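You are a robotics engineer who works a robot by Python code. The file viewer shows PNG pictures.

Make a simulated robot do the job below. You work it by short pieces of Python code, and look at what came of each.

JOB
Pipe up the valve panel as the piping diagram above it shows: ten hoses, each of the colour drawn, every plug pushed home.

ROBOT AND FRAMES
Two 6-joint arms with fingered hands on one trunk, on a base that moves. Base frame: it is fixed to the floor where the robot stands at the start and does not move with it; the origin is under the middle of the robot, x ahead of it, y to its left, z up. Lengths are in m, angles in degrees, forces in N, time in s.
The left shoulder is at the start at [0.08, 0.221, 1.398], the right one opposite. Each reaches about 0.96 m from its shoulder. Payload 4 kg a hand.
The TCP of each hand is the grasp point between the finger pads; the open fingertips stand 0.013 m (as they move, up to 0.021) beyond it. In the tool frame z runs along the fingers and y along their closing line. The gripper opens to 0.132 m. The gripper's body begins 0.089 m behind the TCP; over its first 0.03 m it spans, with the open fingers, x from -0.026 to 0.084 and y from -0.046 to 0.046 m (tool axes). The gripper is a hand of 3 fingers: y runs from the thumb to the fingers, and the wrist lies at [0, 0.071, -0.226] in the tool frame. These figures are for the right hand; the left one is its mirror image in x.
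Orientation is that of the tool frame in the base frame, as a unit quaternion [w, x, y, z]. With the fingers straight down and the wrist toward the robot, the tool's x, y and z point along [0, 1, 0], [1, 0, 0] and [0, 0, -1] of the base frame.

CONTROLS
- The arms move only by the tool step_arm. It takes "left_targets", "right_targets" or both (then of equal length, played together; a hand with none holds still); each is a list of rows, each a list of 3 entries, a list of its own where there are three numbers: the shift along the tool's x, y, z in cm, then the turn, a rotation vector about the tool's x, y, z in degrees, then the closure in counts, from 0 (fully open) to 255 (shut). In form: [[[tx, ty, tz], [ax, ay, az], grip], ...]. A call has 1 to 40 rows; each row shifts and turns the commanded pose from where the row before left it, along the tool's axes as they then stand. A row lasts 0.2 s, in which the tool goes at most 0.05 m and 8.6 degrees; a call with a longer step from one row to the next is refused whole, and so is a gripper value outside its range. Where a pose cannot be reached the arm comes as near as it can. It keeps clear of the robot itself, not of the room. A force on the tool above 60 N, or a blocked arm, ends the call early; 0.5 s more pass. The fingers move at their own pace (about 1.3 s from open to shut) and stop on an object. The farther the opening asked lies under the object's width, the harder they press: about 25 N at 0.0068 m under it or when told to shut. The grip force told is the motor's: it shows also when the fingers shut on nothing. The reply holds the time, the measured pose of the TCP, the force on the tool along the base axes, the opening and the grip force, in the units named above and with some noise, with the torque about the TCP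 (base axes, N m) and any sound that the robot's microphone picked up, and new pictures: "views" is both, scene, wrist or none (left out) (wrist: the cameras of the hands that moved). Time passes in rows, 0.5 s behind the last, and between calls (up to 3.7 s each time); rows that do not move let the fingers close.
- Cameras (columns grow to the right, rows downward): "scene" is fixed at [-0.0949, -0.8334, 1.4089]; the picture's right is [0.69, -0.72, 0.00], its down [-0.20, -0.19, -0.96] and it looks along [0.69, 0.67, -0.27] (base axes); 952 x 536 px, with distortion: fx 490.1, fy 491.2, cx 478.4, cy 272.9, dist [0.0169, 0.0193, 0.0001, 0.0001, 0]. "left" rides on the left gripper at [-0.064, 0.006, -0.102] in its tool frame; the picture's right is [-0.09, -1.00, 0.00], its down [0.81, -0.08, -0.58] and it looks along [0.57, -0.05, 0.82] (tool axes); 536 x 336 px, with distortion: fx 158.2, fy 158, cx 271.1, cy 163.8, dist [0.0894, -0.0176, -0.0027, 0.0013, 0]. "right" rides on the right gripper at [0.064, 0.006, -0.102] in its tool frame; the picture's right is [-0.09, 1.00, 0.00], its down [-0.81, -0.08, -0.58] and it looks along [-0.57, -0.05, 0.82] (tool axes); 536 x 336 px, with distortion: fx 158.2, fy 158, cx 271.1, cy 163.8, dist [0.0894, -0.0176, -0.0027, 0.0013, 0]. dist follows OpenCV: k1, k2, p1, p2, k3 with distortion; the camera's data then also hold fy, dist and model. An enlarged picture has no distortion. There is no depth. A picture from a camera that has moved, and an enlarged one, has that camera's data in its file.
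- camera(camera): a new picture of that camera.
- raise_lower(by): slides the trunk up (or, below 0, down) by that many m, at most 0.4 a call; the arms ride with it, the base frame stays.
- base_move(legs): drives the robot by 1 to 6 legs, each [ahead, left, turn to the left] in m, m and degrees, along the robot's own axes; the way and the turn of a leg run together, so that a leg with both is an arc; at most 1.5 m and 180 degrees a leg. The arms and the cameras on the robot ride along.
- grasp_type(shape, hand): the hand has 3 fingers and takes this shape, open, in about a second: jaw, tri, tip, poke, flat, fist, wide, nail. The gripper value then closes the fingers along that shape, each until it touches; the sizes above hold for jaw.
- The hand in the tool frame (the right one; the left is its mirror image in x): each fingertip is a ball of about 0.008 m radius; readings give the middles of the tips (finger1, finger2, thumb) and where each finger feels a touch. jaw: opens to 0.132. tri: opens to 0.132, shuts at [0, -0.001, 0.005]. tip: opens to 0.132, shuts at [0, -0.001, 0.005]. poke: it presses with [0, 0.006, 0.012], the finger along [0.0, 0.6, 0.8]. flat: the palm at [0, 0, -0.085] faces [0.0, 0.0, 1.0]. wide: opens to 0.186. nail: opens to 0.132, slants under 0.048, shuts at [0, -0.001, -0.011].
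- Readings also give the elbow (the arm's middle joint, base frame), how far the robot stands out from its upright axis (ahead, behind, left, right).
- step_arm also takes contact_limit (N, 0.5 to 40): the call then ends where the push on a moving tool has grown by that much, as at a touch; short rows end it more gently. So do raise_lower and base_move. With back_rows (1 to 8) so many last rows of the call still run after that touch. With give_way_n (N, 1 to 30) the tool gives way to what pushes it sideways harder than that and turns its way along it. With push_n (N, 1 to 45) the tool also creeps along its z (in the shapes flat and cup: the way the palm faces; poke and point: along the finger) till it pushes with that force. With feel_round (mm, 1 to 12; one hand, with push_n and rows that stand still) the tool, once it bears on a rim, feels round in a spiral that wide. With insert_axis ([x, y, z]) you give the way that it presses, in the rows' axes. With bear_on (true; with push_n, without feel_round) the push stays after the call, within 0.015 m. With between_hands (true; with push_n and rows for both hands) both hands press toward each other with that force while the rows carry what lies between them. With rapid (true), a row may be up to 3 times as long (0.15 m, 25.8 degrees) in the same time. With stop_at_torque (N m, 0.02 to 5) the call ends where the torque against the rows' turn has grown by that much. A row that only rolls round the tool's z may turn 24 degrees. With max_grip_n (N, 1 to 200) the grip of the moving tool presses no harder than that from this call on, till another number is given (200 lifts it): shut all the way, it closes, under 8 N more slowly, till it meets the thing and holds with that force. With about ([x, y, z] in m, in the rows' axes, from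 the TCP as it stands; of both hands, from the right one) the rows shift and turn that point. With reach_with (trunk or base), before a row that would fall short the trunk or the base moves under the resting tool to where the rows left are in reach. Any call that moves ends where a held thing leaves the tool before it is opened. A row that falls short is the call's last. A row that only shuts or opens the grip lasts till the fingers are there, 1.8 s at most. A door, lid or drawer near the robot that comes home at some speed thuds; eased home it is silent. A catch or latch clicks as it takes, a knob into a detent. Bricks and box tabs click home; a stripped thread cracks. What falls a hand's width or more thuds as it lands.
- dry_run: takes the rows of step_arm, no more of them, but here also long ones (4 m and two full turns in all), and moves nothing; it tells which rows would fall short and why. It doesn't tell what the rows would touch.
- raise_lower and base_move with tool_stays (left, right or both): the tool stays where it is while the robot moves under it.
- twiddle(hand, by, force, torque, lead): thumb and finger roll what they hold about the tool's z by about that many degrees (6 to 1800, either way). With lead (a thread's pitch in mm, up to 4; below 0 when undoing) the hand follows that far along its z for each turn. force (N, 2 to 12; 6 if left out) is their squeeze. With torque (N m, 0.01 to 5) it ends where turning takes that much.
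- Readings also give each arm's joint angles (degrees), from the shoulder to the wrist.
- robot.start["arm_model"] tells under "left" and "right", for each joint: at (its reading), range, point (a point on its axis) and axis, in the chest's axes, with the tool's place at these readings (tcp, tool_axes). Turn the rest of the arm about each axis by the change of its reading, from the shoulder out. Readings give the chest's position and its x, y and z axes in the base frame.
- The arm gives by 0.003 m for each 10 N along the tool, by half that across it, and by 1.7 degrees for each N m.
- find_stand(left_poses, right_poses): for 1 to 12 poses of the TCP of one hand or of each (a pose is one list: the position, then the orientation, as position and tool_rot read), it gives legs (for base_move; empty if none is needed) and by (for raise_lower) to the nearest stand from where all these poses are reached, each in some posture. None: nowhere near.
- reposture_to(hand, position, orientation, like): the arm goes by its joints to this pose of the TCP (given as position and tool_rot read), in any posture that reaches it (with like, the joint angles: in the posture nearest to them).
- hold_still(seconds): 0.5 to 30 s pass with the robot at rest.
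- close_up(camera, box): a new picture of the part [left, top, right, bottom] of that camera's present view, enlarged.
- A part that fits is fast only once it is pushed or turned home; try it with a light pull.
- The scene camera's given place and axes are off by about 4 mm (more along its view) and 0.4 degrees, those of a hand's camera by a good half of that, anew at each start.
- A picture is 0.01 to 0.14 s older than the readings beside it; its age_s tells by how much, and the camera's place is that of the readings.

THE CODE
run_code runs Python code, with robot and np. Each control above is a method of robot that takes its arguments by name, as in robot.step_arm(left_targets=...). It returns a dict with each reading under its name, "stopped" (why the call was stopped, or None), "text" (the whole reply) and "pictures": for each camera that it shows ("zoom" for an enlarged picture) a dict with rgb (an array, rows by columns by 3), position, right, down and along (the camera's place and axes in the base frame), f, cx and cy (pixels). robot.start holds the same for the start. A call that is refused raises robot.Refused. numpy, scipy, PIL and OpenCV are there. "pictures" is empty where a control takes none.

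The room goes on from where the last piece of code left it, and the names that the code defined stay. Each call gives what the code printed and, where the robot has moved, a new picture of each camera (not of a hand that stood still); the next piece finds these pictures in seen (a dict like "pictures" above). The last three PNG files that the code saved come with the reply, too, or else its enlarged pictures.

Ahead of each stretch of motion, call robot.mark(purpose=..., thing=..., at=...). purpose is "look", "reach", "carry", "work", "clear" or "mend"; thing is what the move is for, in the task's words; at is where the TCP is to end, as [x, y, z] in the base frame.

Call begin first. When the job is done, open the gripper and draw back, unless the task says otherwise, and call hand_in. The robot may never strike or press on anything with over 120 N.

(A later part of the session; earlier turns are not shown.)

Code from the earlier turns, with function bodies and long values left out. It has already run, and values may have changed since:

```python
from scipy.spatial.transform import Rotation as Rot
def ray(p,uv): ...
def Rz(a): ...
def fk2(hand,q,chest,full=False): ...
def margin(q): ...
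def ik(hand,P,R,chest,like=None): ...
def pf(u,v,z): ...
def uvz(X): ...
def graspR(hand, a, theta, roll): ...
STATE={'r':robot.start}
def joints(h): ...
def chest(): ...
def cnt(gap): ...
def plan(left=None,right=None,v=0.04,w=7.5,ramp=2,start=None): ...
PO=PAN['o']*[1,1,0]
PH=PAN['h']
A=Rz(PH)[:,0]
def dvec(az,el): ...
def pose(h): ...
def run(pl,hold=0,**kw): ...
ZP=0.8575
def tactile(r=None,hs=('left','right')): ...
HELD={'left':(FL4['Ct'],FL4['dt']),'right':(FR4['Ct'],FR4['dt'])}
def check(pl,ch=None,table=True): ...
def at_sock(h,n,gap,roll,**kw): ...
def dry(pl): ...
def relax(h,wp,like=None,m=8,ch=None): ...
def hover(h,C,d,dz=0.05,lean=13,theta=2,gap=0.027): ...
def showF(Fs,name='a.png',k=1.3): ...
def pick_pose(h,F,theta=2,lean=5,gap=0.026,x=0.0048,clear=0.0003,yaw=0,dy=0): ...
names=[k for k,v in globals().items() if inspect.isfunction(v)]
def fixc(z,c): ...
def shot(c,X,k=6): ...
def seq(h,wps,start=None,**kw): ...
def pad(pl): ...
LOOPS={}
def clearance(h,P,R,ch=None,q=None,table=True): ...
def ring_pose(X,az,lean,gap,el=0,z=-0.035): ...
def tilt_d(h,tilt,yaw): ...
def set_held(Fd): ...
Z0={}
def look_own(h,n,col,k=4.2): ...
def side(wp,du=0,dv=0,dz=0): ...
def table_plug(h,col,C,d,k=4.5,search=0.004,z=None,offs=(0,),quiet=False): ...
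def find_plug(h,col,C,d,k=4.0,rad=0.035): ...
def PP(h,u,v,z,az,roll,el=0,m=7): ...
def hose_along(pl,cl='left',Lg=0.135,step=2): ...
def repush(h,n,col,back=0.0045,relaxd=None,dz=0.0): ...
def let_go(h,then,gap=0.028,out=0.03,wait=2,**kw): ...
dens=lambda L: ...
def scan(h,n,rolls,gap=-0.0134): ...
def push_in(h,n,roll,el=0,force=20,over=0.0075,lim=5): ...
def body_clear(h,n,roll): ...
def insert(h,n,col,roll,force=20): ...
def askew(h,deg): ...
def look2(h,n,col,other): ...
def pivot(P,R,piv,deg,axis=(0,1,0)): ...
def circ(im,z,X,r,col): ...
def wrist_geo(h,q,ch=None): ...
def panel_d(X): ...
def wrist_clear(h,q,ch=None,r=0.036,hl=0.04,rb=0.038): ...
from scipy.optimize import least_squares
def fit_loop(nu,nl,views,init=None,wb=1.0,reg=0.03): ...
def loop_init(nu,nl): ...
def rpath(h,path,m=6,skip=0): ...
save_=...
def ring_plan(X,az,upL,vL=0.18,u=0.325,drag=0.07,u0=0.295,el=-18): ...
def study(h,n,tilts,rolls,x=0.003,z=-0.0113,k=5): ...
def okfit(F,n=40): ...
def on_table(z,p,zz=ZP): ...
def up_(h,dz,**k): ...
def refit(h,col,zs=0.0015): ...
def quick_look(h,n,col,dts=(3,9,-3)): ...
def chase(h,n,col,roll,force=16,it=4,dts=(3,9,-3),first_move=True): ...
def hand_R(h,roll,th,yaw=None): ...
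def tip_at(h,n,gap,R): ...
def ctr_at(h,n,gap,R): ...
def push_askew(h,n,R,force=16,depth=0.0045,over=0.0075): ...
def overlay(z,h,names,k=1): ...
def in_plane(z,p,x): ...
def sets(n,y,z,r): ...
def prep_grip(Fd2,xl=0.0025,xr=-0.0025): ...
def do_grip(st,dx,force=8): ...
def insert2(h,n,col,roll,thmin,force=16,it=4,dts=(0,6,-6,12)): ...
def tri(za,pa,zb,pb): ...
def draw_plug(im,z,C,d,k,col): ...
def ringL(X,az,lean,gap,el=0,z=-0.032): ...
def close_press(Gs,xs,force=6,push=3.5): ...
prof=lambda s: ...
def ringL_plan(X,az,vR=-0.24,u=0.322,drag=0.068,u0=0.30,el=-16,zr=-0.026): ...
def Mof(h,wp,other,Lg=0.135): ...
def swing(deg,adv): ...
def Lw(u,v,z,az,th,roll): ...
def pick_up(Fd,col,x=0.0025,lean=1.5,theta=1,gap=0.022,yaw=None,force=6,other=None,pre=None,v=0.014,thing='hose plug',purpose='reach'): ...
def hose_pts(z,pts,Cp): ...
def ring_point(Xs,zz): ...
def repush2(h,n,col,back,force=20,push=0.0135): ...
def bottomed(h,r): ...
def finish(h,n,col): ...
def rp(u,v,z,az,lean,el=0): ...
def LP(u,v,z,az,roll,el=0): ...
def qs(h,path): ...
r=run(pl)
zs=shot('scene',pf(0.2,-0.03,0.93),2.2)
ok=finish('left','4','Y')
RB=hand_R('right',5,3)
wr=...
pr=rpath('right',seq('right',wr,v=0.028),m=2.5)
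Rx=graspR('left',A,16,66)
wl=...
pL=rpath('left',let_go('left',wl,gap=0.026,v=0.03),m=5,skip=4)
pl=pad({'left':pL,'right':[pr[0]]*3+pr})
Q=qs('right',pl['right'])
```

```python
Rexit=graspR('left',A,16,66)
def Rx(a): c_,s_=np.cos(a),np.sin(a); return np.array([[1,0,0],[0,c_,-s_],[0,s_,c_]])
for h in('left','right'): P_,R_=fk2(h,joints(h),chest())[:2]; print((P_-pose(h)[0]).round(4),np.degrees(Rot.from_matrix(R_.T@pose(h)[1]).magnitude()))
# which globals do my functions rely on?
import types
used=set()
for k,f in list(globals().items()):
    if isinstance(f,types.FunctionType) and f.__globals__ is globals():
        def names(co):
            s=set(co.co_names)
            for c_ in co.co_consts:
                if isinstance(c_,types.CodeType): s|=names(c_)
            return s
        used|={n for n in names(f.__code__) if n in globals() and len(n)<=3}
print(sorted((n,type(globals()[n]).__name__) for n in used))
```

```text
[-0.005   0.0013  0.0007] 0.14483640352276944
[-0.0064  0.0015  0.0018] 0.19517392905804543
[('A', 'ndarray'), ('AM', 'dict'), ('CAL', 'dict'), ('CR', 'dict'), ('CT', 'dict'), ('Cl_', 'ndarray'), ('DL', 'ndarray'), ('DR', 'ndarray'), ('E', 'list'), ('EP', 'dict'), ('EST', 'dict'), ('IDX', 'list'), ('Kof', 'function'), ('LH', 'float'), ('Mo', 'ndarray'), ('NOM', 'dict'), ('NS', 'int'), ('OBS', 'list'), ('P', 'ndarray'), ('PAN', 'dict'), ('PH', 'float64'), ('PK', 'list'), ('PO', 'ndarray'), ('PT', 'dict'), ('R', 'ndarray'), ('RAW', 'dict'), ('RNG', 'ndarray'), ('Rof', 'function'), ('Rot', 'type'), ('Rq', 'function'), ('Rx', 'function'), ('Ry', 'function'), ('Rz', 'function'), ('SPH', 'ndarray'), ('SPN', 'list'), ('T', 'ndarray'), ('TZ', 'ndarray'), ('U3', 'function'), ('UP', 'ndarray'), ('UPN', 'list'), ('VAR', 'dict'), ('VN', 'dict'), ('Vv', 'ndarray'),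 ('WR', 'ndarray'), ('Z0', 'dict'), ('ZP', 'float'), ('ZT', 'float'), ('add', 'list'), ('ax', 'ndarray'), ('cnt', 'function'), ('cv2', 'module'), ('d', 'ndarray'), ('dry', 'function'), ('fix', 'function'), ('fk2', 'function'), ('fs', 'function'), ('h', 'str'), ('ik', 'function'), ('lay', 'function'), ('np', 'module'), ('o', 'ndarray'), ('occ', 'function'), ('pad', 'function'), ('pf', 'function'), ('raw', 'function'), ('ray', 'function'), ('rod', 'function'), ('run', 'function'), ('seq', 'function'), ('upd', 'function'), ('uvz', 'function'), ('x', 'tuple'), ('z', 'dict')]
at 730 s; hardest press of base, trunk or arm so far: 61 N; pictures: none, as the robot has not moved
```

```python
pL=rpath('left',let_go('left',wl,gap=0.026,v=0.03),m=5,skip=4)
pl=pad({'left':pL,'right':[pr[0]]*3+pr}); check(pl); print(dry(pl))
Q=qs('right',pl['right'])
for i,x_ in enumerate(pl['right']):
    d_=x_[1]@HELD['right'][1]; dd=Rz(PH).T@d_
    print(i,uvz(x_[0]),'az %.0f el %.0f'%(np.degrees(np.arctan2(dd[1],dd[0])),np.degrees(np.arcsin(dd[2]))),round(margin(Q[i])),clearance('right',x_[0],x_[1],q=Q[i])[:3])
Q=qs('left',pl['left'])
for i,x_ in enumerate(pl['left'][:20]): print(i,uvz(x_[0]),[c for c in clearance('left',x_[0],x_[1],q=Q[i]) if c[2] not in('wrist','flange2')][:3],wrist_clear('left',Q[i])[0])
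```

```text
left rows 26 min margin 12 at 19 jump 8 end q [  21.  -11.    0.  109.  -17. -103.  -50.] clear [(-10.5, 'sB1V', 'wrist', 0), (-5.3, 'sPUMP', 'wrist', 0), (-3.8, 's4', 'ftip', 0), (-2.3, 'p4', 'ftip', 1)]
right rows 26 min margin 2 at 22 jump 11 end q [ -34.   31.    0.   66.  -33. -113.  -65.] clear [(3.1, 'pB2V', 'fm1', 26), (4.4, 'loopOPEN', 'tm', 24), (4.5, 'pOPEN', 'tm', 26), (6.8, 'loopB2V', 'rdj', 24)]
hands apart 0.183
True
0 [ 0.3191 -0.2102  0.8726] az -110 el 9 19 [(20.8, 'table', 'ttip'), (63.1, 'loopB3P', 'rk'), (78.7, 'loopAIR', 'rk')]
1 [ 0.3191 -0.2102  0.8726] az -110 el 9 19 [(20.8, 'table', 'ttip'), (63.1, 'loopB3P', 'rk'), (78.7, 'loopAIR', 'rk')]
2 [ 0.3191 -0.2102  0.8726] az -110 el 9 19 [(20.8, 'table', 'ttip'), (63.1, 'loopB3P', 'rk'), (78.7, 'loopAIR', 'rk')]
3 [ 0.3191 -0.2102  0.8726] az -110 el 9 19 [(20.8, 'table', 'ttip'), (63.1, 'loopB3P', 'rk'), (78.7, 'loopAIR', 'rk')]
4 [ 0.3201 -0.2012  0.8741] az -109 el 9 19 [(22.2, 'table', 'ttip'), (65.7, 'loopB3P', 'rk'), (76.0, 'loopAIR', 'rk')]
5 [ 0.3219 -0.1836  0.8785] az -107 el 8 19 [(26.5, 'table', 'ttip'), (73.1, 'loopB3P', 'fk'), (73.3, 'loopAIR', 'rk')]
6 [ 0.3246 -0.1584  0.8887] az -103 el 8 18 [(36.5, 'table', 'ttip'), (74.8, 'loopAIR', 'rk'), (81.3, 'loopOPEN', 'rk')]
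7 [ 0.3257 -0.1371  0.904 ] az -98 el 9 16 [(51.0, 'table', 'ttip'), (78.7, 'loopB3V', 'rk'), (81.6, 'loopAIR', 'fk')]
8 [ 0.323  -0.1198  0.9249] az -93 el 11 13 [(71.0, 'table', 'ttip'), (81.1, 'loopB3V', 'rk'), (91.4, 'loopAIR', 'fk')]
9 [ 0.3179 -0.1052  0.9475] az -88 el 13 9 [(85.4, 'loopB3V', 'fdj'), (92.8, 'table', 'ttip'), (94.4, 'loopB2V', 'rk')]
10 [ 0.3109 -0.0925  0.9703] az -82 el 15 6 [(87.0, 'loopB3V', 'fdj'), (89.8, 'loopB2V', 'rm1'), (102.6, 'loopOPEN', 'fdj')]
11 [ 0.302  -0.0825  0.9899] az -76 el 16 4 [(84.9, 'loopB2V', 'rdj'), (91.6, 'loopB3V', 'fdj'), (104.7, 'loopOPEN', 'fdj')]
12 [ 0.2893 -0.0732  1.0098] az -69 el 17 3 [(80.4, 'loopB2V', 'rdj'), (97.0, 'loopB3V', 'ftip'), (105.5, 'loopOPEN', 'fdj')]
13 [ 0.2741 -0.0646  1.0287] az -63 el 18 3 [(77.9, 'loopB2V', 'rdj'), (99.5, 'loopB3V', 'ftip'), (105.2, 'loopOPEN', 'ftip')]
14 [ 0.2574 -0.0571  1.0453] az -56 el 20 3 [(76.3, 'loopB2V', 'rdj'), (101.0, 'loopOPEN', 'ftip'), (102.0, 'loopB3V', 'ttip')]
15 [ 0.2406 -0.051   1.0582] az -49 el 21 6 [(73.3, 'loopB2V', 'rtip'), (96.8, 'loopOPEN', 'ftip'), (99.9, 'loopB3V', 'ttip')]
16 [ 0.2247 -0.0464  1.0665] az -42 el 22 7 [(67.9, 'loopB2V', 'rtip'), (90.4, 'loopOPEN', 'ttip'), (95.7, 'loopB3V', 'tdj')]
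17 [ 0.2095 -0.0423  1.0733] az -34 el 22 6 [(63.0, 'loopB2V', 'rtip'), (82.2, 'loopOPEN', 'ttip'), (90.5, 'loopB3V', 'tm')]
18 [ 0.1942 -0.0385  1.0793] az -26 el 22 4 [(58.9, 'loopB2V', 'rtip'), (72.5, 'loopOPEN', 'tdj'), (84.4, 'loopB3V', 'tk')]
19 [ 0.1782 -0.035   1.084 ] az -19 el 21 4 [(54.8, 'loopB2V', 'rtip'), (62.9, 'loopOPEN', 'tdj'), (78.0, 'loopB3V', 'tk')]
20 [ 0.1608 -0.0321  1.0871] az -11 el 20 3 [(50.3, 'loopB2V', 'rtip'), (52.3, 'loopOPEN', 'tm'), (71.8, 'loopB3V', 'tk')]
21 [ 0.1409 -0.0295  1.0882] az -4 el 18 4 [(41.0, 'loopOPEN', 'tm'), (44.9, 'loopB2V', 'rtip'), (65.6, 'loopB3V', 'tk')]
22 [ 0.1147 -0.0279  1.0808] az -1 el 15 2 [(26.8, 'loopOPEN', 'tm'), (32.0, 'loopB2V', 'rd'), (57.5, 'loopB3V', 'tk')]
23 [ 0.0896 -0.0273  1.07  ] az 0 el 12 2 [(12.3, 'loopOPEN', 'tm'), (16.5, 'loopB2V', 'rdj'), (43.8, 'pB2V', 'fdj')]
24 [ 0.0635 -0.027   1.062 ] az 1 el 8 3 [(4.4, 'loopOPEN', 'tm'), (6.8, 'loopB2V', 'rdj'), (17.0, 'pB2V', 'fdj')]
25 [ 0.0453 -0.0268  1.061 ] az 1 el 6 3 [(5.0, 'loopOPEN', 'tm'), (6.3, 'pB2V', 'fm1'), (7.1, 'loopB2V', 'rdj')]
26 [ 0.0362 -0.0268  1.061 ] az -0 el 4 2 [(3.1, 'pB2V', 'fm1'), (4.5, 'pOPEN', 'tm'), (6.8, 'loopOPEN', 'tm')]
0 [0.0075 0.0538 0.9287] [(-3.8, 's4', 'ftip'), (-1.5, 'p4', 'ftip'), (1.0, 'lowblock', 'fdj')] (np.float64(1.1), 'sB1V', 'wball')
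1 [0.0175 0.0538 0.9287] [(-2.3, 'p4', 'ftip'), (0.2, 's4', 'ftip'), (11.0, 'lowblock', 'fdj')] (np.float64(11.0), 'sB1V', 'wball')
2 [0.0195 0.0547 0.9291] [(-2.3, 'p4', 'ftip'), (1.9, 's4', 'ftip'), (13.0, 'lowblock', 'fdj')] (np.float64(13.0), 'sB1V', 'wball')
3 [0.0195 0.0556 0.9296] [(-2.2, 'p4', 'ftip'), (1.9, 's4', 'ftip'), (13.0, 'lowblock', 'fdj')] (np.float64(13.1), 'sB1V', 'wball')
4 [0.0213 0.0633 0.9345] [(0.9, 'p4', 'ttip'), (5.6, 's4', 'ftip'), (14.8, 'lowblock', 'fdj')] (np.float64(14.9), 'sB1V', 'wball')
5 [0.0253 0.0795 0.9425] [(15.3, 'p4', 'ttip'), (18.8, 's4', 'ftip'), (18.9, 'lowblock', 'fdj')] (np.float64(20.0), 'sPUMP', 'wball')
6 [0.0318 0.1059 0.9485] [(23.5, 's3', 'ftip'), (27.6, 'lowblock', 'ftip'), (28.4, 's2', 'tdj')] (np.float64(31.8), 'sPUMP', 'wball')
7 [0.0391 0.1325 0.9526] [(34.1, 's2', 'ftip'), (35.6, 'lowblock', 'ftip'), (35.6, 'pB1P', 'fk')] (np.float64(49.9), 'sPUMP', 'wball')
8 [0.0486 0.1585 0.9562] [(35.1, 'loopB1P', 'rk'), (43.4, 's2', 'ftip'), (44.2, 'pB1P', 'fk')] (np.float64(73.4), 'sPUMP', 'wball')
9 [0.0626 0.1824 0.9591] [(37.9, 'loopB1P', 'rk'), (56.5, 's1', 'ftip'), (57.1, 'pB1P', 'fk')] (np.float64(96.6), 'sPUMP', 'wball')
10 [0.0794 0.2044 0.9617] [(44.2, 'loopB1P', 'rk'), (72.6, 's1', 'ftip'), (73.9, 'sB1V', 'fk')] (np.float64(121.2), 'sPUMP', 'wball')
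11 [0.0977 0.2231 0.9646] [(50.2, 'loopB1P', 'rk'), (88.3, 'table', 'tk'), (90.4, 'sB1V', 'fk')] (np.float64(144.8), 'sPUMP', 'wball')
12 [0.113  0.2352 0.9675] [(54.8, 'loopB1P', 'rk'), (96.0, 'table', 'tk'), (100.5, 'sPUMP', 'fk')] (np.float64(162.3), 'sPUMP', 'wball')
13 [0.1281 0.2465 0.9705] [(61.2, 'loopB1P', 'rk'), (103.4, 'table', 'tk'), (109.5, 'sPUMP', 'fk')] (np.float64(177.9), 'sPUMP', 'wball')
14 [0.143  0.2565 0.9734] [(67.6, 'loopB1P', 'rk'), (111.0, 'table', 'tk'), (119.0, 'sPUMP', 'fk')] (np.float64(189.5), 'upblock', 'wcyl')
15 [0.1577 0.2649 0.9763] [(73.9, 'loopB1P', 'rk'), (118.6, 'table', 'tk'), (128.8, 'sPUMP', 'fk')] (np.float64(199.1), 'upblock', 'wcyl')
16 [0.1722 0.2712 0.9792] [(78.7, 'loopB1P', 'rk'), (123.9, 'table', 'ttip'), (138.6, 'sPUMP', 'fk')] (np.float64(206.8), 'upblock', 'wcyl')
17 [0.1863 0.2747 0.9821] [(82.0, 'loopB1P', 'rk'), (127.9, 'table', 'ttip'), (148.3, 'sPUMP', 'fk')] (np.float64(212.2), 'upblock', 'wcyl')
18 [0.1955 0.2753 0.984 ] [(83.2, 'loopB1P', 'rk'), (130.6, 'table', 'ttip'), (154.5, 'sPUMP', 'fk')] (np.float64(214.8), 'upblock', 'wcyl')
19 [0.2   0.275 0.985] [(83.4, 'loopB1P', 'rk'), (132.0, 'table', 'ttip'), (157.5, 'sPUMP', 'fk')] (np.float64(215.7), 'upblock', 'wcyl')
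at 730 s; hardest press of base, trunk or arm so far: 61 N; pictures: scene
```

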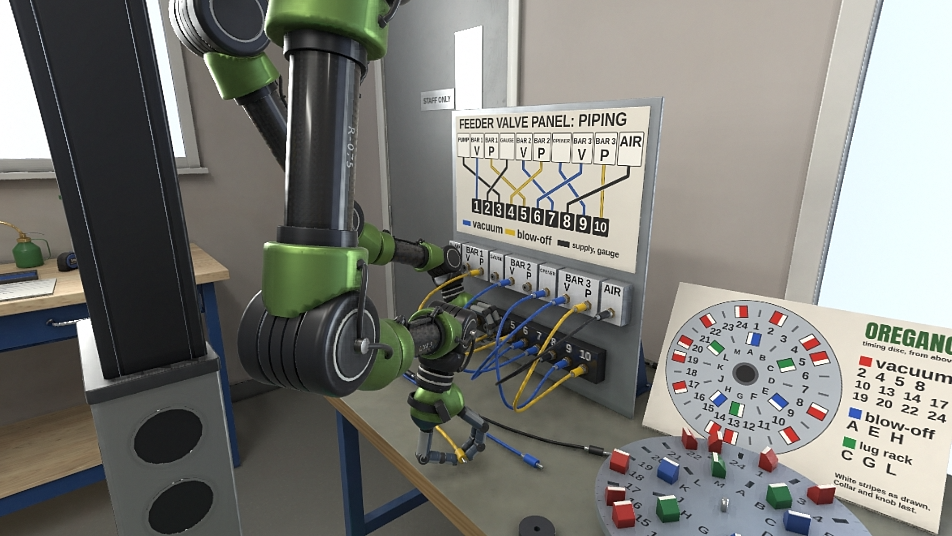

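```python
robot.mark(purpose='carry',thing='yellow hose to BAR 2 P',at=pr[-1][0].round(3).tolist())
r=run(pl,max_grip_n=6.5); tactile(hs=['right'])
if not r['stopped'] and 'leant' not in r['text'] and r['right_finger_gap']>0.007: ok=insert2('right','B2P','Y',5,2.5,force=18)
zs=shot('scene',pf(0.12,0.0,0.98),2.6); save_(zs,'m1.png',1.2)
```

```text
t 736.1 stopped None chest z 1.5842 ['hardest press of base, trunk or arm so far: 61 N']
  left uvz [0.2018 0.2772 0.9848] F [0.3, 0.0, -0.6] M [0.02, 0.04, 0.02] gap 0.0285 gf 0.1 q [22, -13, 0, 111, -17, -102, -50]
  right uvz [ 0.0362 -0.026   1.063 ] F [-0.3, -0.2, 1.0] M [-0.05, -0.01, -0.01] gap 0.0112 gf 6.2 q [-34, 30, 0, 70, -33, -114, -65]
  err left [-1.6  2.4 -0.2] mm 0.37 deg
  err right [0.1 0.9 1.9] mm 0.25 deg
  right gf 6.2 gap 0.0112 touch [[0.0114, 0.0071, -0.0104], [-0.0111, 0.0066, -0.0114], [0.0002, -0.0064, -0.0136]]
right anchor [ 0.3 -0.1  0.4] [ -2.5   0.1 -11.6] tilt -1.7 yaw -0.4 rms 0.32 [51] dev 0.7
right B2P tip u,v,z mm [7.8 0.8 2.4] az -0.4 el 5.0
  turn 0.8 wrist 18
737.2 None [-1.8  1.   0.1] 0.0112
738.0 None [-2.7 -0.3 -1. ] 0.0111 lat 0.0019511886686614961
t 739.2 stopped None chest z 1.5843 ['hardest press of base, trunk or arm so far: 61 N']
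  right uvz [ 0.0162 -0.0275  1.0631] F [-17.4, 2.3, -0.5] M [-0.01, -0.14, 0.06] gap 0.0105 gf 17.7 q [-33, 34, 0, 62, -33, -111, -65]
  right gf 17.7 gap 0.0105 touch [[0.0109, 0.0072, -0.0122], [-0.0138, 0.0068, -0.0079], [0.0, -0.0073, -0.0127]]
right B2P tip u,v,z mm [-12.2  -0.4  -0.2] az 0.1 el -0.3
NOT in B2P
at 739 s; hardest press of base, trunk or arm so far: 61 N; pictures: scene, right, left, m2.png, m1.png
```

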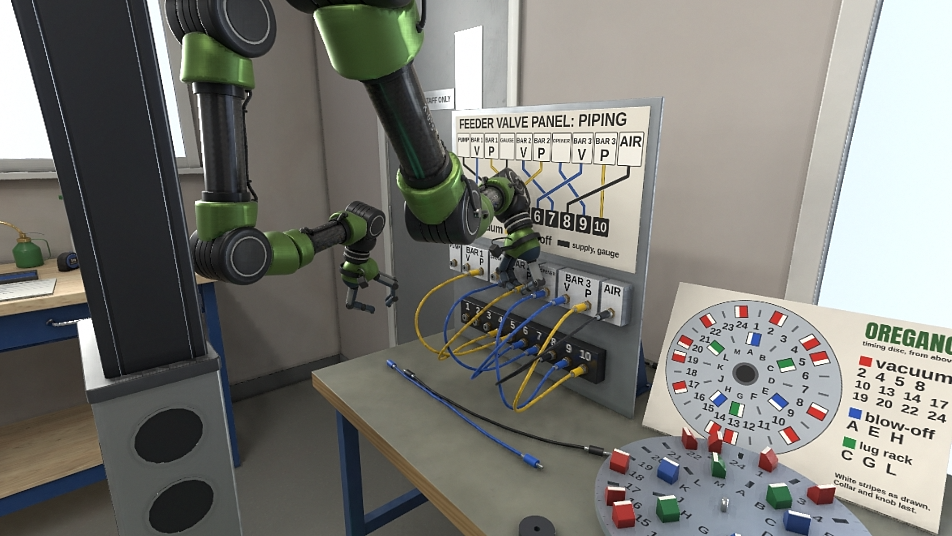

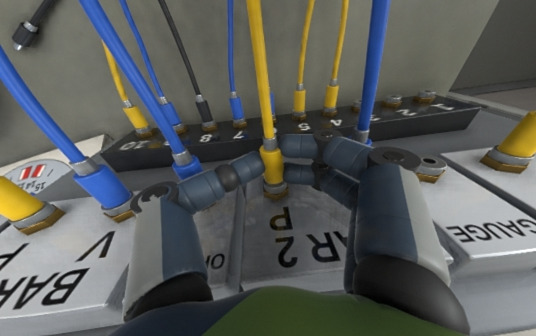

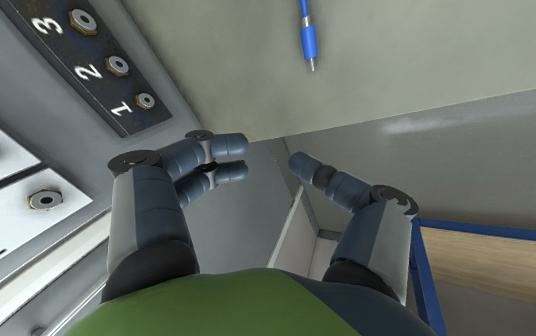

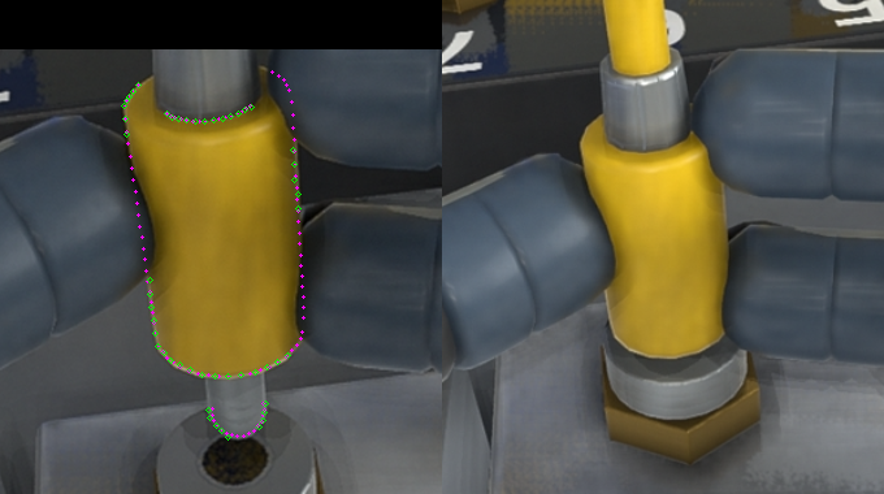

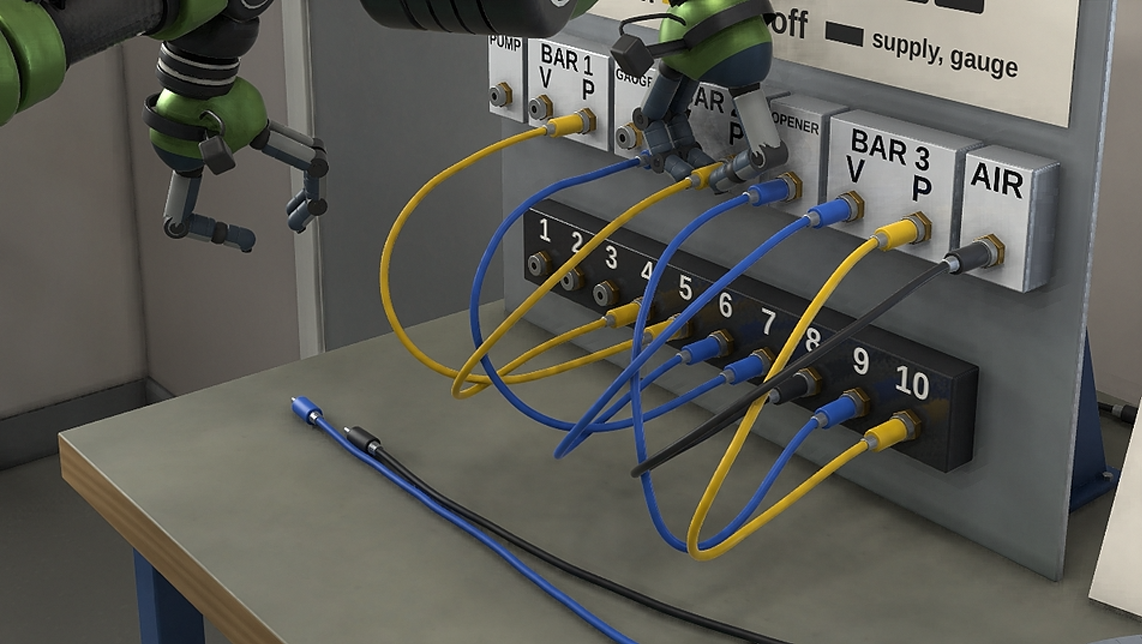

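```python
ok=finish('right','B2P','Y'); print(ok)
```

```text
finish [ -1.2   0.2 -12.2] [51] 0.43 depth 0.01088402611721235 angle 1.7622119121704116
t 740.7 stopped None chest z 1.5843 ['hardest press of base, trunk or arm so far: 61 N']
  right uvz [ 0.0225 -0.0269  1.0629] F [-0.1, 0.2, 0.3] M [-0.02, -0.01, -0.03] gap 0.0176 gf 0.2 q [-33, 32, 0, 65, -33, -113, -65]
[ -7.5   0.5 -12. ] 1.2 0.4 0.31 [77] depth 0.010869128160224738
t 742.4 stopped None chest z 1.584 ['heard: snap', 'hardest press of base, trunk or arm so far: 61 N']
  right uvz [ 0.0196 -0.0277  1.0616] F [-19.7, 1.0, -0.2] M [-0.07, -0.23, -0.02] gap 0.0096 gf 20.0 q [-33, 34, 0, 62, -33, -112, -65]
  right gf 20.0 gap 0.0096 touch [[0.0103, 0.0057, -0.0122], [-0.0109, 0.0069, -0.012], [-0.0002, -0.0056, -0.0127]]
True
at 742 s; hardest press of base, trunk or arm so far: 61 N; pictures: scene, right, m2.png
```

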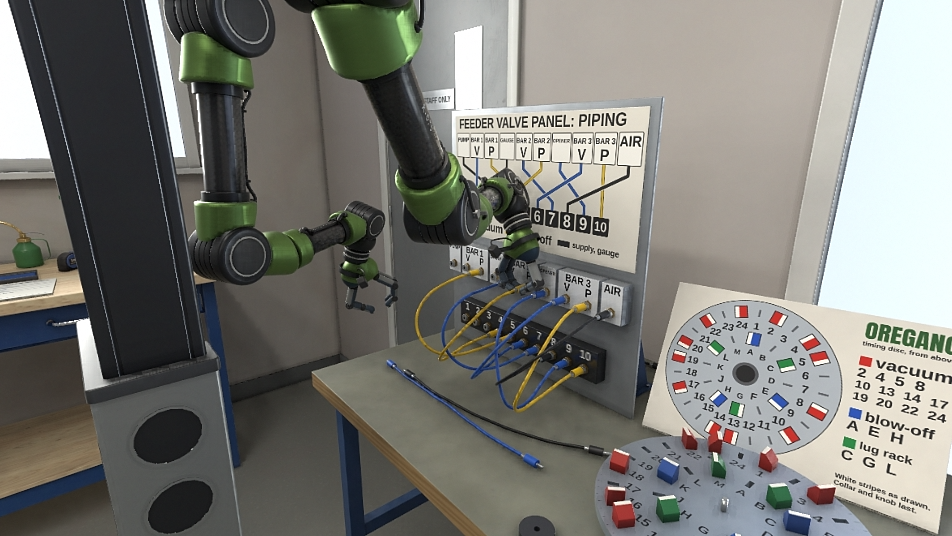

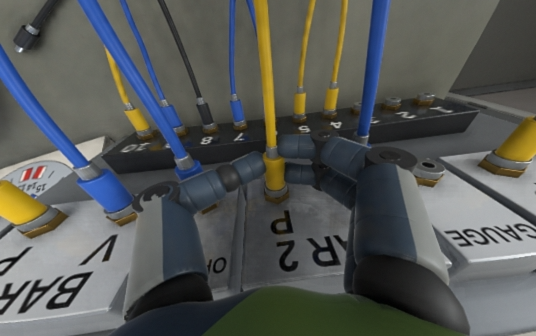

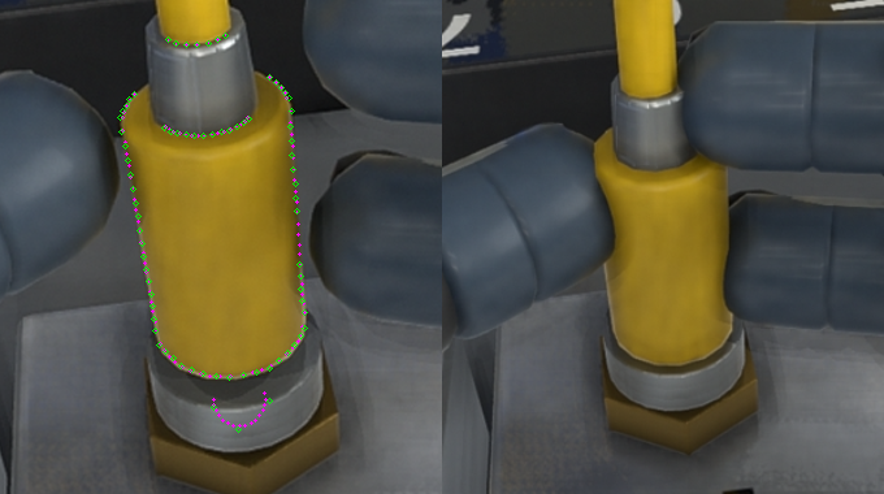

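```python
zs=shot('scene',pf(0.12,0.0,0.98),2.6); save_(zs,'m1.png',1.2)
zsf=fixc(robot.camera(camera='scene')['pictures']['scene'],'scene')
zleg=shot('scene',pf(0.33,0.2,0.55),2.2); save_(zleg,'m2.png',1.2)
print({k:v for k,v in STATE['r'].items() if k in('robot x, y, heading','chest position','stands out','chest axes') or 'stand' in k or 'chest' in k}); print(PO,np.degrees(PH))
```

```text
{'robot x, y, heading': [0.1369, -0.1456, -6.2], 'stands out': [0.624, 0.29, 0.403, 0.318], 'chest position': [0.133, -0.1474, 1.584], 'chest axes': [[0.9942, -0.1077, 0.0017], [0.1077, 0.9942, -0.0008], [-0.0016, 0.001, 1.0]]}
[ 0.7383 -0.1418  0.    ] -6.140397457381235
at 742 s; hardest press of base, trunk or arm so far: 61 N; pictures: m1.png, m2.png
```

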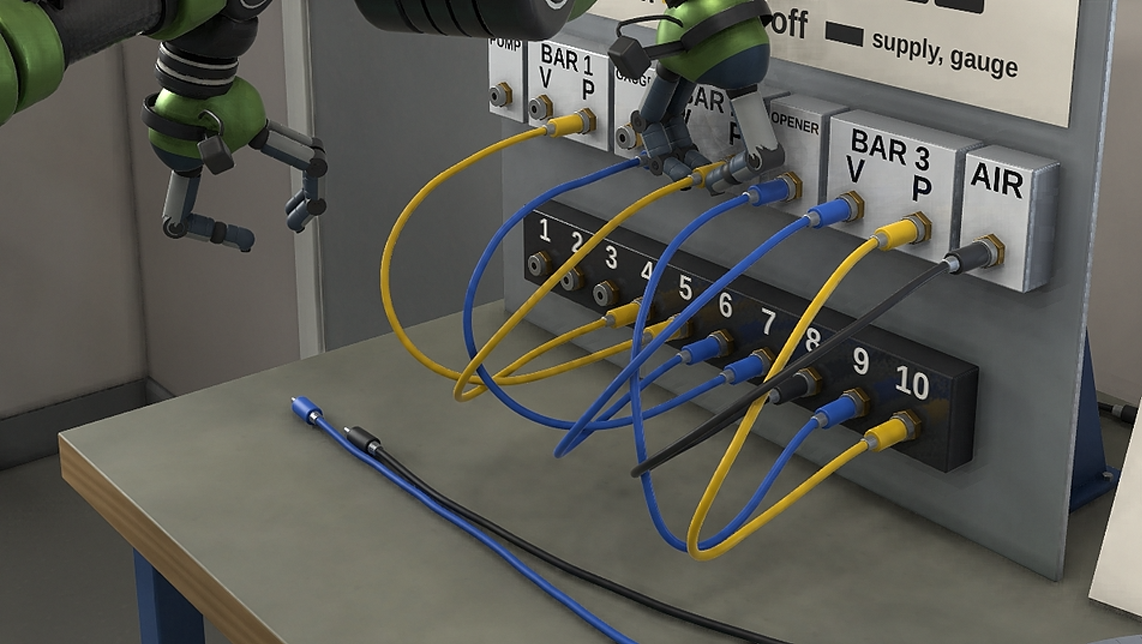

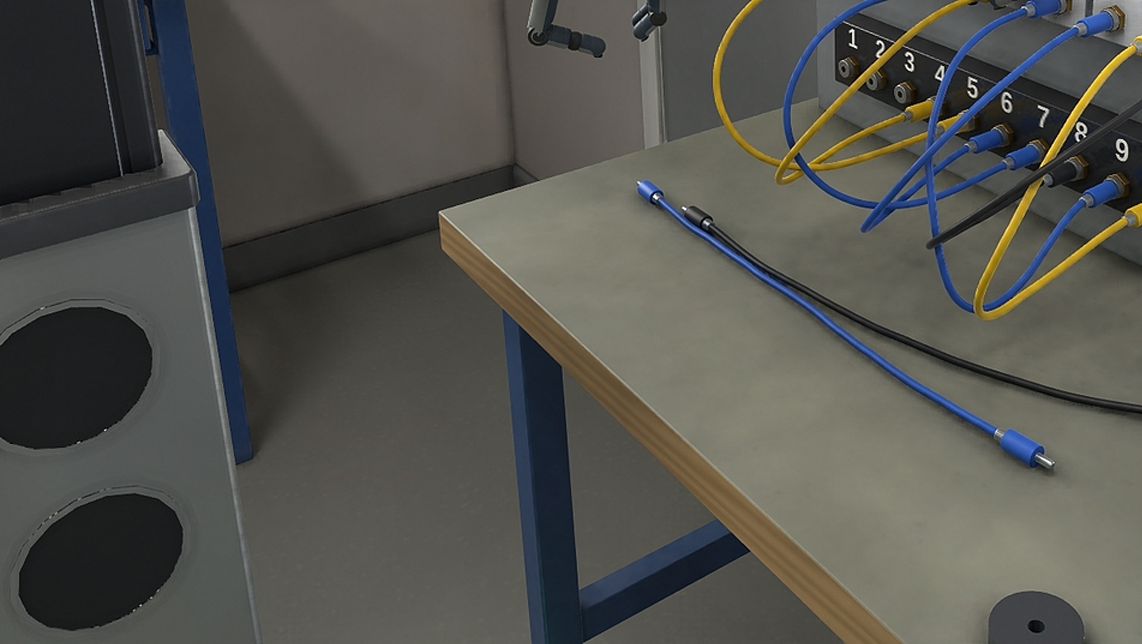

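```python
def plan_ray(z,p):
    o_,v_=ray(z,np.array(p,float)); a_=uvz(o_); b_=uvz(o_+v_); return a_[:2],(b_-a_)[:2]
rays=[plan_ray(zleg,np.array(p)/1.2) for p in[(516,480),(534,480),(571,480)]]
def resl(x):
    u1,v1,s=x; pts=[(u1,v1+s),(u1,v1),(u1-s,v1)]
    return [ (d_[0]*(p[1]-a_[1])-d_[1]*(p[0]-a_[0]))/np.linalg.norm(d_) for (a_,d_),p in zip(rays,pts)]+[0.1*((0.378-u1)-(0.32-v1-s))]
print(least_squares(resl,[0.33,0.24,0.04]).x, 'corner',uvz(on_table(zleg,np.array((439,211))/1.2,0.85)))
for u1 in(0.31,0.33,0.35):
    a_,d_=rays[1]; t=(u1-a_[0])/d_[0]; print(u1,a_[1]+d_[1]*t)
def chest_at(u,v,dh=0,z=1.584): R_=Rz(PH+np.radians(dh)); return (pf(u,v,z)+R_@[-0.004,-0.002,0],R_)
def study2(h,n,t,ro,ch,x=0.003,z=-0.0113,k=4,gap=-0.0134):
    H0=HELD[h]; sx=1 if h=='left' else -1; HELD[h]=(np.array([sx*x,0,z]),tilt_d(h,t,-1)); e=at_sock(h,n,gap,ro); HELD[h]=H0
    q=ik(h,e[0],e[1],ch,np.array([-10,17,0,58,12,-62,-81.]) if h=='left' else np.array([-29,30,0,68,-10,-101,-66.]))
    if q is None: print(h,n,t,ro,'no ik'); return
    c=[c for c in clearance(h,e[0],e[1],ch=ch,q=q) if c[1]!='s'+n and c[2] not in('wrist','flange2')]; w=wrist_clear(h,q,ch)[0]
    print(h,n,t,ro,'m',round(margin(q)),q.round(0).astype(int).tolist(),c[:k],(float(w[0]),)+w[1:])
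for u,v,zc in[(0.60,-0.07,1.584),(0.60,-0.07,1.50),(0.65,0.05,1.584),(0.65,0.05,1.50),(0.65,0.15,1.584),(0.65,0.15,1.52)]:
    ch=chest_at(u,v,0,zc); print('---',u,v,zc)
    study2('right','PUMP',7,35,ch,k=2); study2('right','GAUGE',2,5,ch,k=2); study2('right','B1V',2,5,ch,k=2)
```

```text
[0.3413 0.2444 0.0388] corner [0.3768 0.323  0.85  ]
0.31 0.3176659308214075
0.33 0.26877597672804965
0.35 0.21988602263469226
--- 0.6 -0.07 1.584
right PUMP 7 35 no ik
right GAUGE 2 5 no ik
right B1V 2 5 no ik
--- 0.6 -0.07 1.5
right PUMP 7 35 m 25 [-45, 60, 0, 27, -8, -86, -41] [(7.5, 'sB1V', 'tk'), (9.3, 'upblock', 'fdj')] (31.8, 'plate', 'wcyl')
right GAUGE 2 5 m 0 [-40, 52, 0, 44, -31, -115, -58] [(4.1, 'pB2V', 'tm'), (4.3, 'sB1P', 'fdj')] (15.2, 'plate', 'wcyl')
right B1V 2 5 no ik
--- 0.65 0.05 1.584
right PUMP 7 35 m 31 [-34, 50, 0, 33, -8, -81, -51] [(7.5, 'sB1V', 'tk'), (9.3, 'upblock', 'fdj')] (33.0, 'plate', 'wcyl')
right GAUGE 2 5 m 13 [-29, 46, 0, 42, -32, -102, -64] [(4.1, 'pB2V', 'tm'), (4.3, 'sB1P', 'fdj')] (17.0, 'plate', 'wcyl')
right B1V 2 5 no ik
--- 0.65 0.05 1.5
right PUMP 7 35 m 18 [-34, 47, 0, 51, -8, -97, -54] [(7.5, 'sB1V', 'tk'), (9.3, 'upblock', 'fdj')] (33.6, 'plate', 'wcyl')
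right GAUGE 2 5 m 1 [-29, 45, 0, 57, -35, -114, -72] [(4.1, 'pB2V', 'tm'), (4.3, 'sB1P', 'fdj')] (20.5, 'plate', 'wcyl')
right B1V 2 5 no ik
--- 0.65 0.15 1.584
right PUMP 7 35 m 24 [-26, 36, 0, 58, -7, -91, -61] [(7.5, 'sB1V', 'tk'), (9.3, 'upblock', 'fdj')] (35.8, 'plate', 'wcyl')
right GAUGE 2 5 m 11 [-21, 35, 0, 60, -35, -104, -76] [(4.1, 'pB2V', 'tm'), (4.3, 'sB1P', 'fdj')] (22.2, 'plate', 'wcyl')
right B1V 2 5 m 14 [-30, 47, 0, 38, -32, -101, -62] [(4.1, 'pB1P', 'tm'), (4.3, 'sPUMP', 'fdj')] (16.4, 'plate', 'wcyl')
--- 0.65 0.15 1.52
right PUMP 7 35 m 14 [-26, 37, 0, 68, -7, -101, -62] [(7.5, 'sB1V', 'tk'), (9.3, 'upblock', 'fdj')] (36.3, 'plate', 'wcyl')
right GAUGE 2 5 m 3 [-21, 36, 0, 69, -36, -112, -82] [(4.1, 'pB2V', 'tm'), (4.3, 'sB1P', 'fdj')] (25.8, 'plate', 'wcyl')
right B1V 2 5 m 4 [-30, 46, 0, 52, -34, -111, -69] [(4.1, 'pB1P', 'tm'), (4.3, 'sPUMP', 'fdj')] (19.0, 'plate', 'wcyl')
at 742 s; hardest press of base, trunk or arm so far: 61 N; pictures: none, as the robot has not moved
```

```python
pts=np.array([(607,321),(560,339),(510,372),(480,393),(462,399),(460,385),(480,352),(530,300),(580,250),(630,208),(690,181)])/1.2
LOOPS['B2P']=dens(fit_loop('B2P','4',[(zs,pts)],init=loop_init('B2P','4')))
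pts=np.array([(724,379),(670,403),(610,424),(560,425),(510,405),(478,365),(467,315),(478,260),(510,212),(560,183),(640,160)])/1.2
LOOPS['B2V']=dens(fit_loop('B2V','7',[(zs,pts)],init=LOOPS['B2V']))
zk=shot('scene',pf(0.12,-0.32,0.86),6); save_(zk,'m1.png',1.3)
def wrist_loops(h,q,ch=None):
    wr_,a_,f_,g_=wrist_geo(h,q,ch); b_=np.cross(a_,f_); t=np.linspace(0,2*np.pi,36,endpoint=False)
    X=np.vstack([wr_+a_*s+0.036*(np.outer(np.cos(t),f_)+np.outer(np.sin(t),b_)) for s in np.linspace(-0.04,0.04,9)]); p_=(X-PO)@Rz(PH)*[-1,1,1]; B_=(np.array([wr_+g_*s for s in(0.035,0.05)])-PO)@Rz(PH)*[-1,1,1]
    return sorted((round(1000*min(np.linalg.norm(p_[:,None]-L_[None],axis=2).min()-0.003,np.linalg.norm(B_[:,None]-L_[None],axis=2).min()-0.041),1),k) for k,L_ in LOOPS.items())[:2]
for lean in(4,8,12,16):
  for th in(1,-4):
    e=pick_pose('right',dict(C=pf(0.103,-0.322,ZP),d=dvec(PH+np.radians(-58),0)),theta=th,lean=lean,gap=0.022,x=0.002); q=ik('right',e[0],e[1],chest(),joints('right'))
    print(lean,th,q.round(0),wrist_clear('right',q)[:2],wrist_loops('right',q),[c for c in clearance('right',e[0],e[1],q=q) if c[2] not in('wrist','flange2') and c[1]!='table'][:2])
for t,ro in[(6,62),(10,62),(6,68),(10,56)]: study2('left','3',t,ro,chest(),z=-0.0105)
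```

```text
B2P cost 41.1 apex [0.202 0.009 0.966] lowest [0.15  0.065 0.912] v range -0.029 0.076
B2V cost 37.6 apex [ 0.208 -0.001  0.987] lowest [ 0.133 -0.05   0.923] v range -0.066 0.03
4 1 [ -1.  20.   0.  47. -19. -98. -29.] [(np.float64(0.0), 'pAIR', 'wcyl'), (np.float64(23.8), 'pAIR', 'wball')] [(np.float64(2.8), 'AIR'), (np.float64(37.9), 'B3P')] [(36.3, 'disc', 'tk'), (79.5, 'p10', 'rk')]
4 -4 [  1.  23.   0.  43. -16. -98. -33.] [(np.float64(0.8), 'pAIR', 'wcyl'), (np.float64(16.5), 'sAIR', 'wcyl')] [(np.float64(13.7), 'AIR'), (np.float64(53.8), 'B3P')] [(33.5, 'disc', 'tk'), (80.8, 'p10', 'rk')]
8 1 [  0.  17.   0.  53. -17. -97. -30.] [(np.float64(3.9), 'pAIR', 'wcyl'), (np.float64(35.7), 'pAIR', 'wball')] [(np.float64(2.6), 'AIR'), (np.float64(43.5), 'B3P')] [(35.1, 'disc', 'tk'), (79.8, 'p10', 'rk')]
8 -4 [  2.  19.   0.  50. -15. -98. -34.] [(np.float64(11.6), 'pAIR', 'wcyl'), (np.float64(30.0), 'sAIR', 'wcyl')] [(np.float64(16.7), 'AIR'), (np.float64(59.1), 'B3P')] [(32.2, 'disc', 'tk'), (81.4, 'p10', 'rk')]
12 1 [  2.  14.   0.  58. -16. -95. -31.] [(np.float64(17.7), 'pAIR', 'wcyl'), (np.float64(48.7), 'pAIR', 'wball')] [(np.float64(9.8), 'AIR'), (np.float64(49.4), 'B3P')] [(33.9, 'disc', 'tk'), (81.0, 'p10', 'rk')]
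12 -4 [  4.  16.   0.  55. -13. -96. -36.] [(np.float64(24.9), 'pAIR', 'wcyl'), (np.float64(45.0), 'sAIR', 'wcyl')] [(np.float64(26.6), 'AIR'), (np.float64(64.6), 'B3P')] [(29.2, 'disc', 'body1'), (82.7, 'p10', 'rk')]
16 1 [  3.  11.   0.  62. -14. -93. -33.] [(np.float64(33.7), 'pAIR', 'wcyl'), (np.float64(62.4), 'pAIR', 'wball')] [(np.float64(19.7), 'AIR'), (np.float64(55.6), 'B3P')] [(32.8, 'disc', 'body1'), (82.8, 'p10', 'rk')]
16 -4 [  5.  13.   0.  59. -12. -94. -38.] [(np.float64(38.7), 'pAIR', 'wcyl'), (np.float64(61.0), 'sAIR', 'wcyl')] [(np.float64(36.7), 'AIR'), (np.float64(70.4), 'B3P')] [(25.0, 'disc', 'body1'), (52.9, 'loopB3P', 'cam')]
left 3 6 62 m 40 [13, 26, 0, 42, 24, -69, -108] [(9.3, 'lowblock', 'fdj'), (10.3, 's1', 'body1'), (13.7, 's2', 'tp'), (23.1, 'p4', 'rtip')] (-1.5, 'sPUMP', 'wball')
left 3 10 62 m 45 [14, 22, 0, 47, 25, -68, -105] [(9.7, 'lowblock', 'fdj'), (15.2, 's1', 'body1'), (16.0, 's2', 'tdj'), (22.0, 'p4', 'rtip')] (11.6, 'sPUMP', 'wball')
left 3 6 68 m 28 [15, 30, 0, 30, 31, -66, -115] [(5.0, 's1', 'body1'), (9.3, 'lowblock', 'fdj'), (15.8, 's2', 'tp'), (24.4, 'p4', 'rtip')] (0.0, 'sPUMP', 'wcyl')
left 3 10 56 m 46 [12, 20, 0, 54, 18, -69, -100] [(9.7, 'lowblock', 'fdj'), (13.6, 's2', 'tm'), (16.9, 's1', 'tp'), (20.8, 'p4', 'rtip')] (11.2, 'sPUMP', 'wball')
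at 742 s; hardest press of base, trunk or arm so far: 61 N; pictures: m1.png
```

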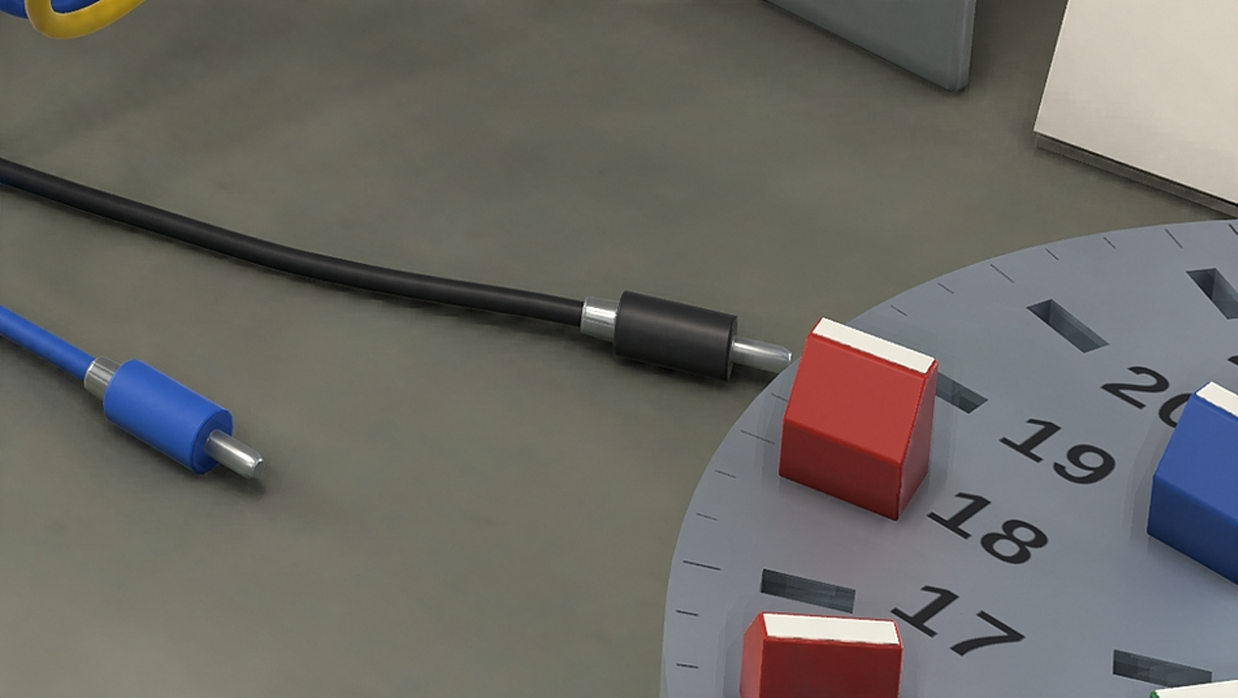

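```python
ka=on_table(zk,np.array((585,315))/1.3); kb=on_table(zk,np.array((790,357))/1.3); Ck=on_table(zk,np.array((676,336))/1.3); dk=(kb-ka)/np.linalg.norm(kb-ka); print(uvz(Ck),np.degrees(np.arctan2(dk[1],dk[0])-PH))
Hk=hover('right',Ck,dk,dz=0.045,lean=14,theta=-2,gap=0.026)
w=[ring_pose(pf(0.085,-0.05,1.135),-12,14,0.022,z=-0.011),ring_pose(pf(0.19,-0.15,1.12),-35,22,0.025,z=-0.011),ring_pose(pf(0.21,-0.27,1.07),-46,24,0.026,z=-0.011),ring_pose(pf(0.165,-0.33,0.99),-52,22,0.026,z=-0.011),Hk]
p=rpath('right',let_go('right',w,gap=0.019,out=0.035,v=0.034),m=3,skip=3); pl={'right':p}; check(pl)
Q=qs('right',p)
for i in list(range(8))+list(range(len(p)-7,len(p))): print(i,uvz(p[i][0]),round(margin(Q[i])),[c for c in clearance('right',p[i][0],p[i][1],q=Q[i]) if c[2] not in('wrist',)][:3],wrist_loops('right',Q[i])[0])
if dry(pl):
    robot.mark(purpose='reach',thing='black hose for PUMP to 3, right plug',at=Hk[0].round(3).tolist())
    r=run(pl,max_grip_n=6.5)
    Fr=table_plug('right','K',Ck,dk,search=0.003,offs=(0,-0.004,0.004)); showF([Fr],'m2.png',1.3)
```

```text
[ 0.1036 -0.3233  0.8575] -59.360719656052346
right rows 23 min margin 3 at 4 jump 16 end q [   4.   10.    0.   72.  -13. -105.  -36.] clear [(-4.0, 'sB2P', 'ftip', 0), (-2.7, 'pB2P', 'ftip', 2), (0.5, 'upblock', 'fk', 0), (1.1, 'sB2V', 'fm1', 0)]
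hands apart 0.211
0 [ 0.0087 -0.0277  1.0616] 6 [(-4.0, 'sB2P', 'ftip'), (-2.6, 'pB2P', 'rtip'), (0.5, 'upblock', 'fk')] (np.float64(138.2), 'B2P')
1 [ 0.0196 -0.0277  1.0616] 4 [(-2.5, 'pB2P', 'ftip'), (1.0, 'sB2P', 'ftip'), (2.0, 'loopB2P', 'rtip')] (np.float64(137.5), 'B2P')
2 [ 0.0216 -0.0277  1.0626] 4 [(-2.7, 'pB2P', 'ftip'), (1.7, 'loopB2P', 'rtip'), (2.8, 'sB2P', 'ftip')] (np.float64(138.4), 'B2P')
3 [ 0.0216 -0.0278  1.0636] 4 [(-2.7, 'pB2P', 'ftip'), (1.6, 'loopB2P', 'rtip'), (2.8, 'sB2P', 'ftip')] (np.float64(139.3), 'B2P')
4 [ 0.0222 -0.0283  1.0746] 3 [(2.1, 'pB2P', 'ftip'), (5.3, 'loopB2P', 'rtip'), (6.2, 'sB2P', 'ftip')] (np.float64(149.9), 'B2P')
5 [ 0.0273 -0.0305  1.0959] 3 [(20.5, 'pB2P', 'rtip'), (22.8, 'loopB2P', 'rtip'), (23.5, 'upblock', 'ftip')] (np.float64(170.5), 'B2P')
6 [ 0.0489 -0.0366  1.1143] 3 [(41.7, 'loopB2P', 'rtip'), (42.6, 'pB2P', 'ftip'), (43.9, 'loopOPEN', 'tdj')] (np.float64(189.7), 'OPEN')
7 [ 0.079  -0.0454  1.124 ] 3 [(49.4, 'loopOPEN', 'ttip'), (57.3, 'loopB2P', 'rtip'), (62.4, 'pOPEN', 'ttip')] (np.float64(198.2), 'OPEN')
17 [ 0.1947 -0.2994  1.0323] 4 [(40.6, 'loopAIR', 'rdj'), (48.6, 'loopB3P', 'rdj'), (103.0, 'disc', 'tk')] (np.float64(174.5), 'AIR')
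18 [ 0.1802 -0.3181  1.0093] 3 [(39.0, 'loopAIR', 'rm1'), (51.5, 'loopB3P', 'rm1'), (78.2, 'disc', 'tk')] (np.float64(153.8), 'AIR')
19 [ 0.1634 -0.3275  0.9827] 5 [(35.2, 'loopAIR', 'rk'), (53.1, 'disc', 'tk'), (54.9, 'loopB3P', 'rk')] (np.float64(129.2), 'AIR')
20 [ 0.1458 -0.3257  0.9547] 6 [(35.5, 'disc', 'tk'), (43.2, 'loopAIR', 'rk'), (59.2, 'loopB3P', 'cam')] (np.float64(97.6), 'AIR')
21 [ 0.1262 -0.3231  0.9282] 8 [(27.9, 'disc', 'tk'), (31.1, 'loopAIR', 'cam'), (35.8, 'loopB3P', 'cam')] (np.float64(68.1), 'AIR')
22 [ 0.1125 -0.321   0.911 ] 9 [(25.0, 'loopAIR', 'cam'), (29.4, 'loopB3P', 'cam'), (30.4, 'disc', 'tk')] (np.float64(50.8), 'AIR')
23 [ 0.1056 -0.3198  0.9025] 10 [(26.1, 'loopAIR', 'cam'), (30.2, 'loopB3P', 'cam'), (32.5, 'disc', 'tk')] (np.float64(42.6), 'AIR')
Traceback (most recent call last):
  File "code289", line 9, in <module>
    r=run(pl,max_grip_n=6.5)
  File "code24", line 28, in run
    r=upd(robot.step_arm(**{h+'_targets':x[i:i+40] for h,x in rows.items()},**kw))
          ~~~~~~~~~~~~~~^^^^^^^^^^^^^^^^^^^^^^^^^^^^^^^^^^^^^^^^^^^^^^^^^^^^^^^^^
Refused: row 6 steps farther than a row can; nothing moved
at 742 s; hardest press of base, trunk or arm so far: 61 N; pictures: scene
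```

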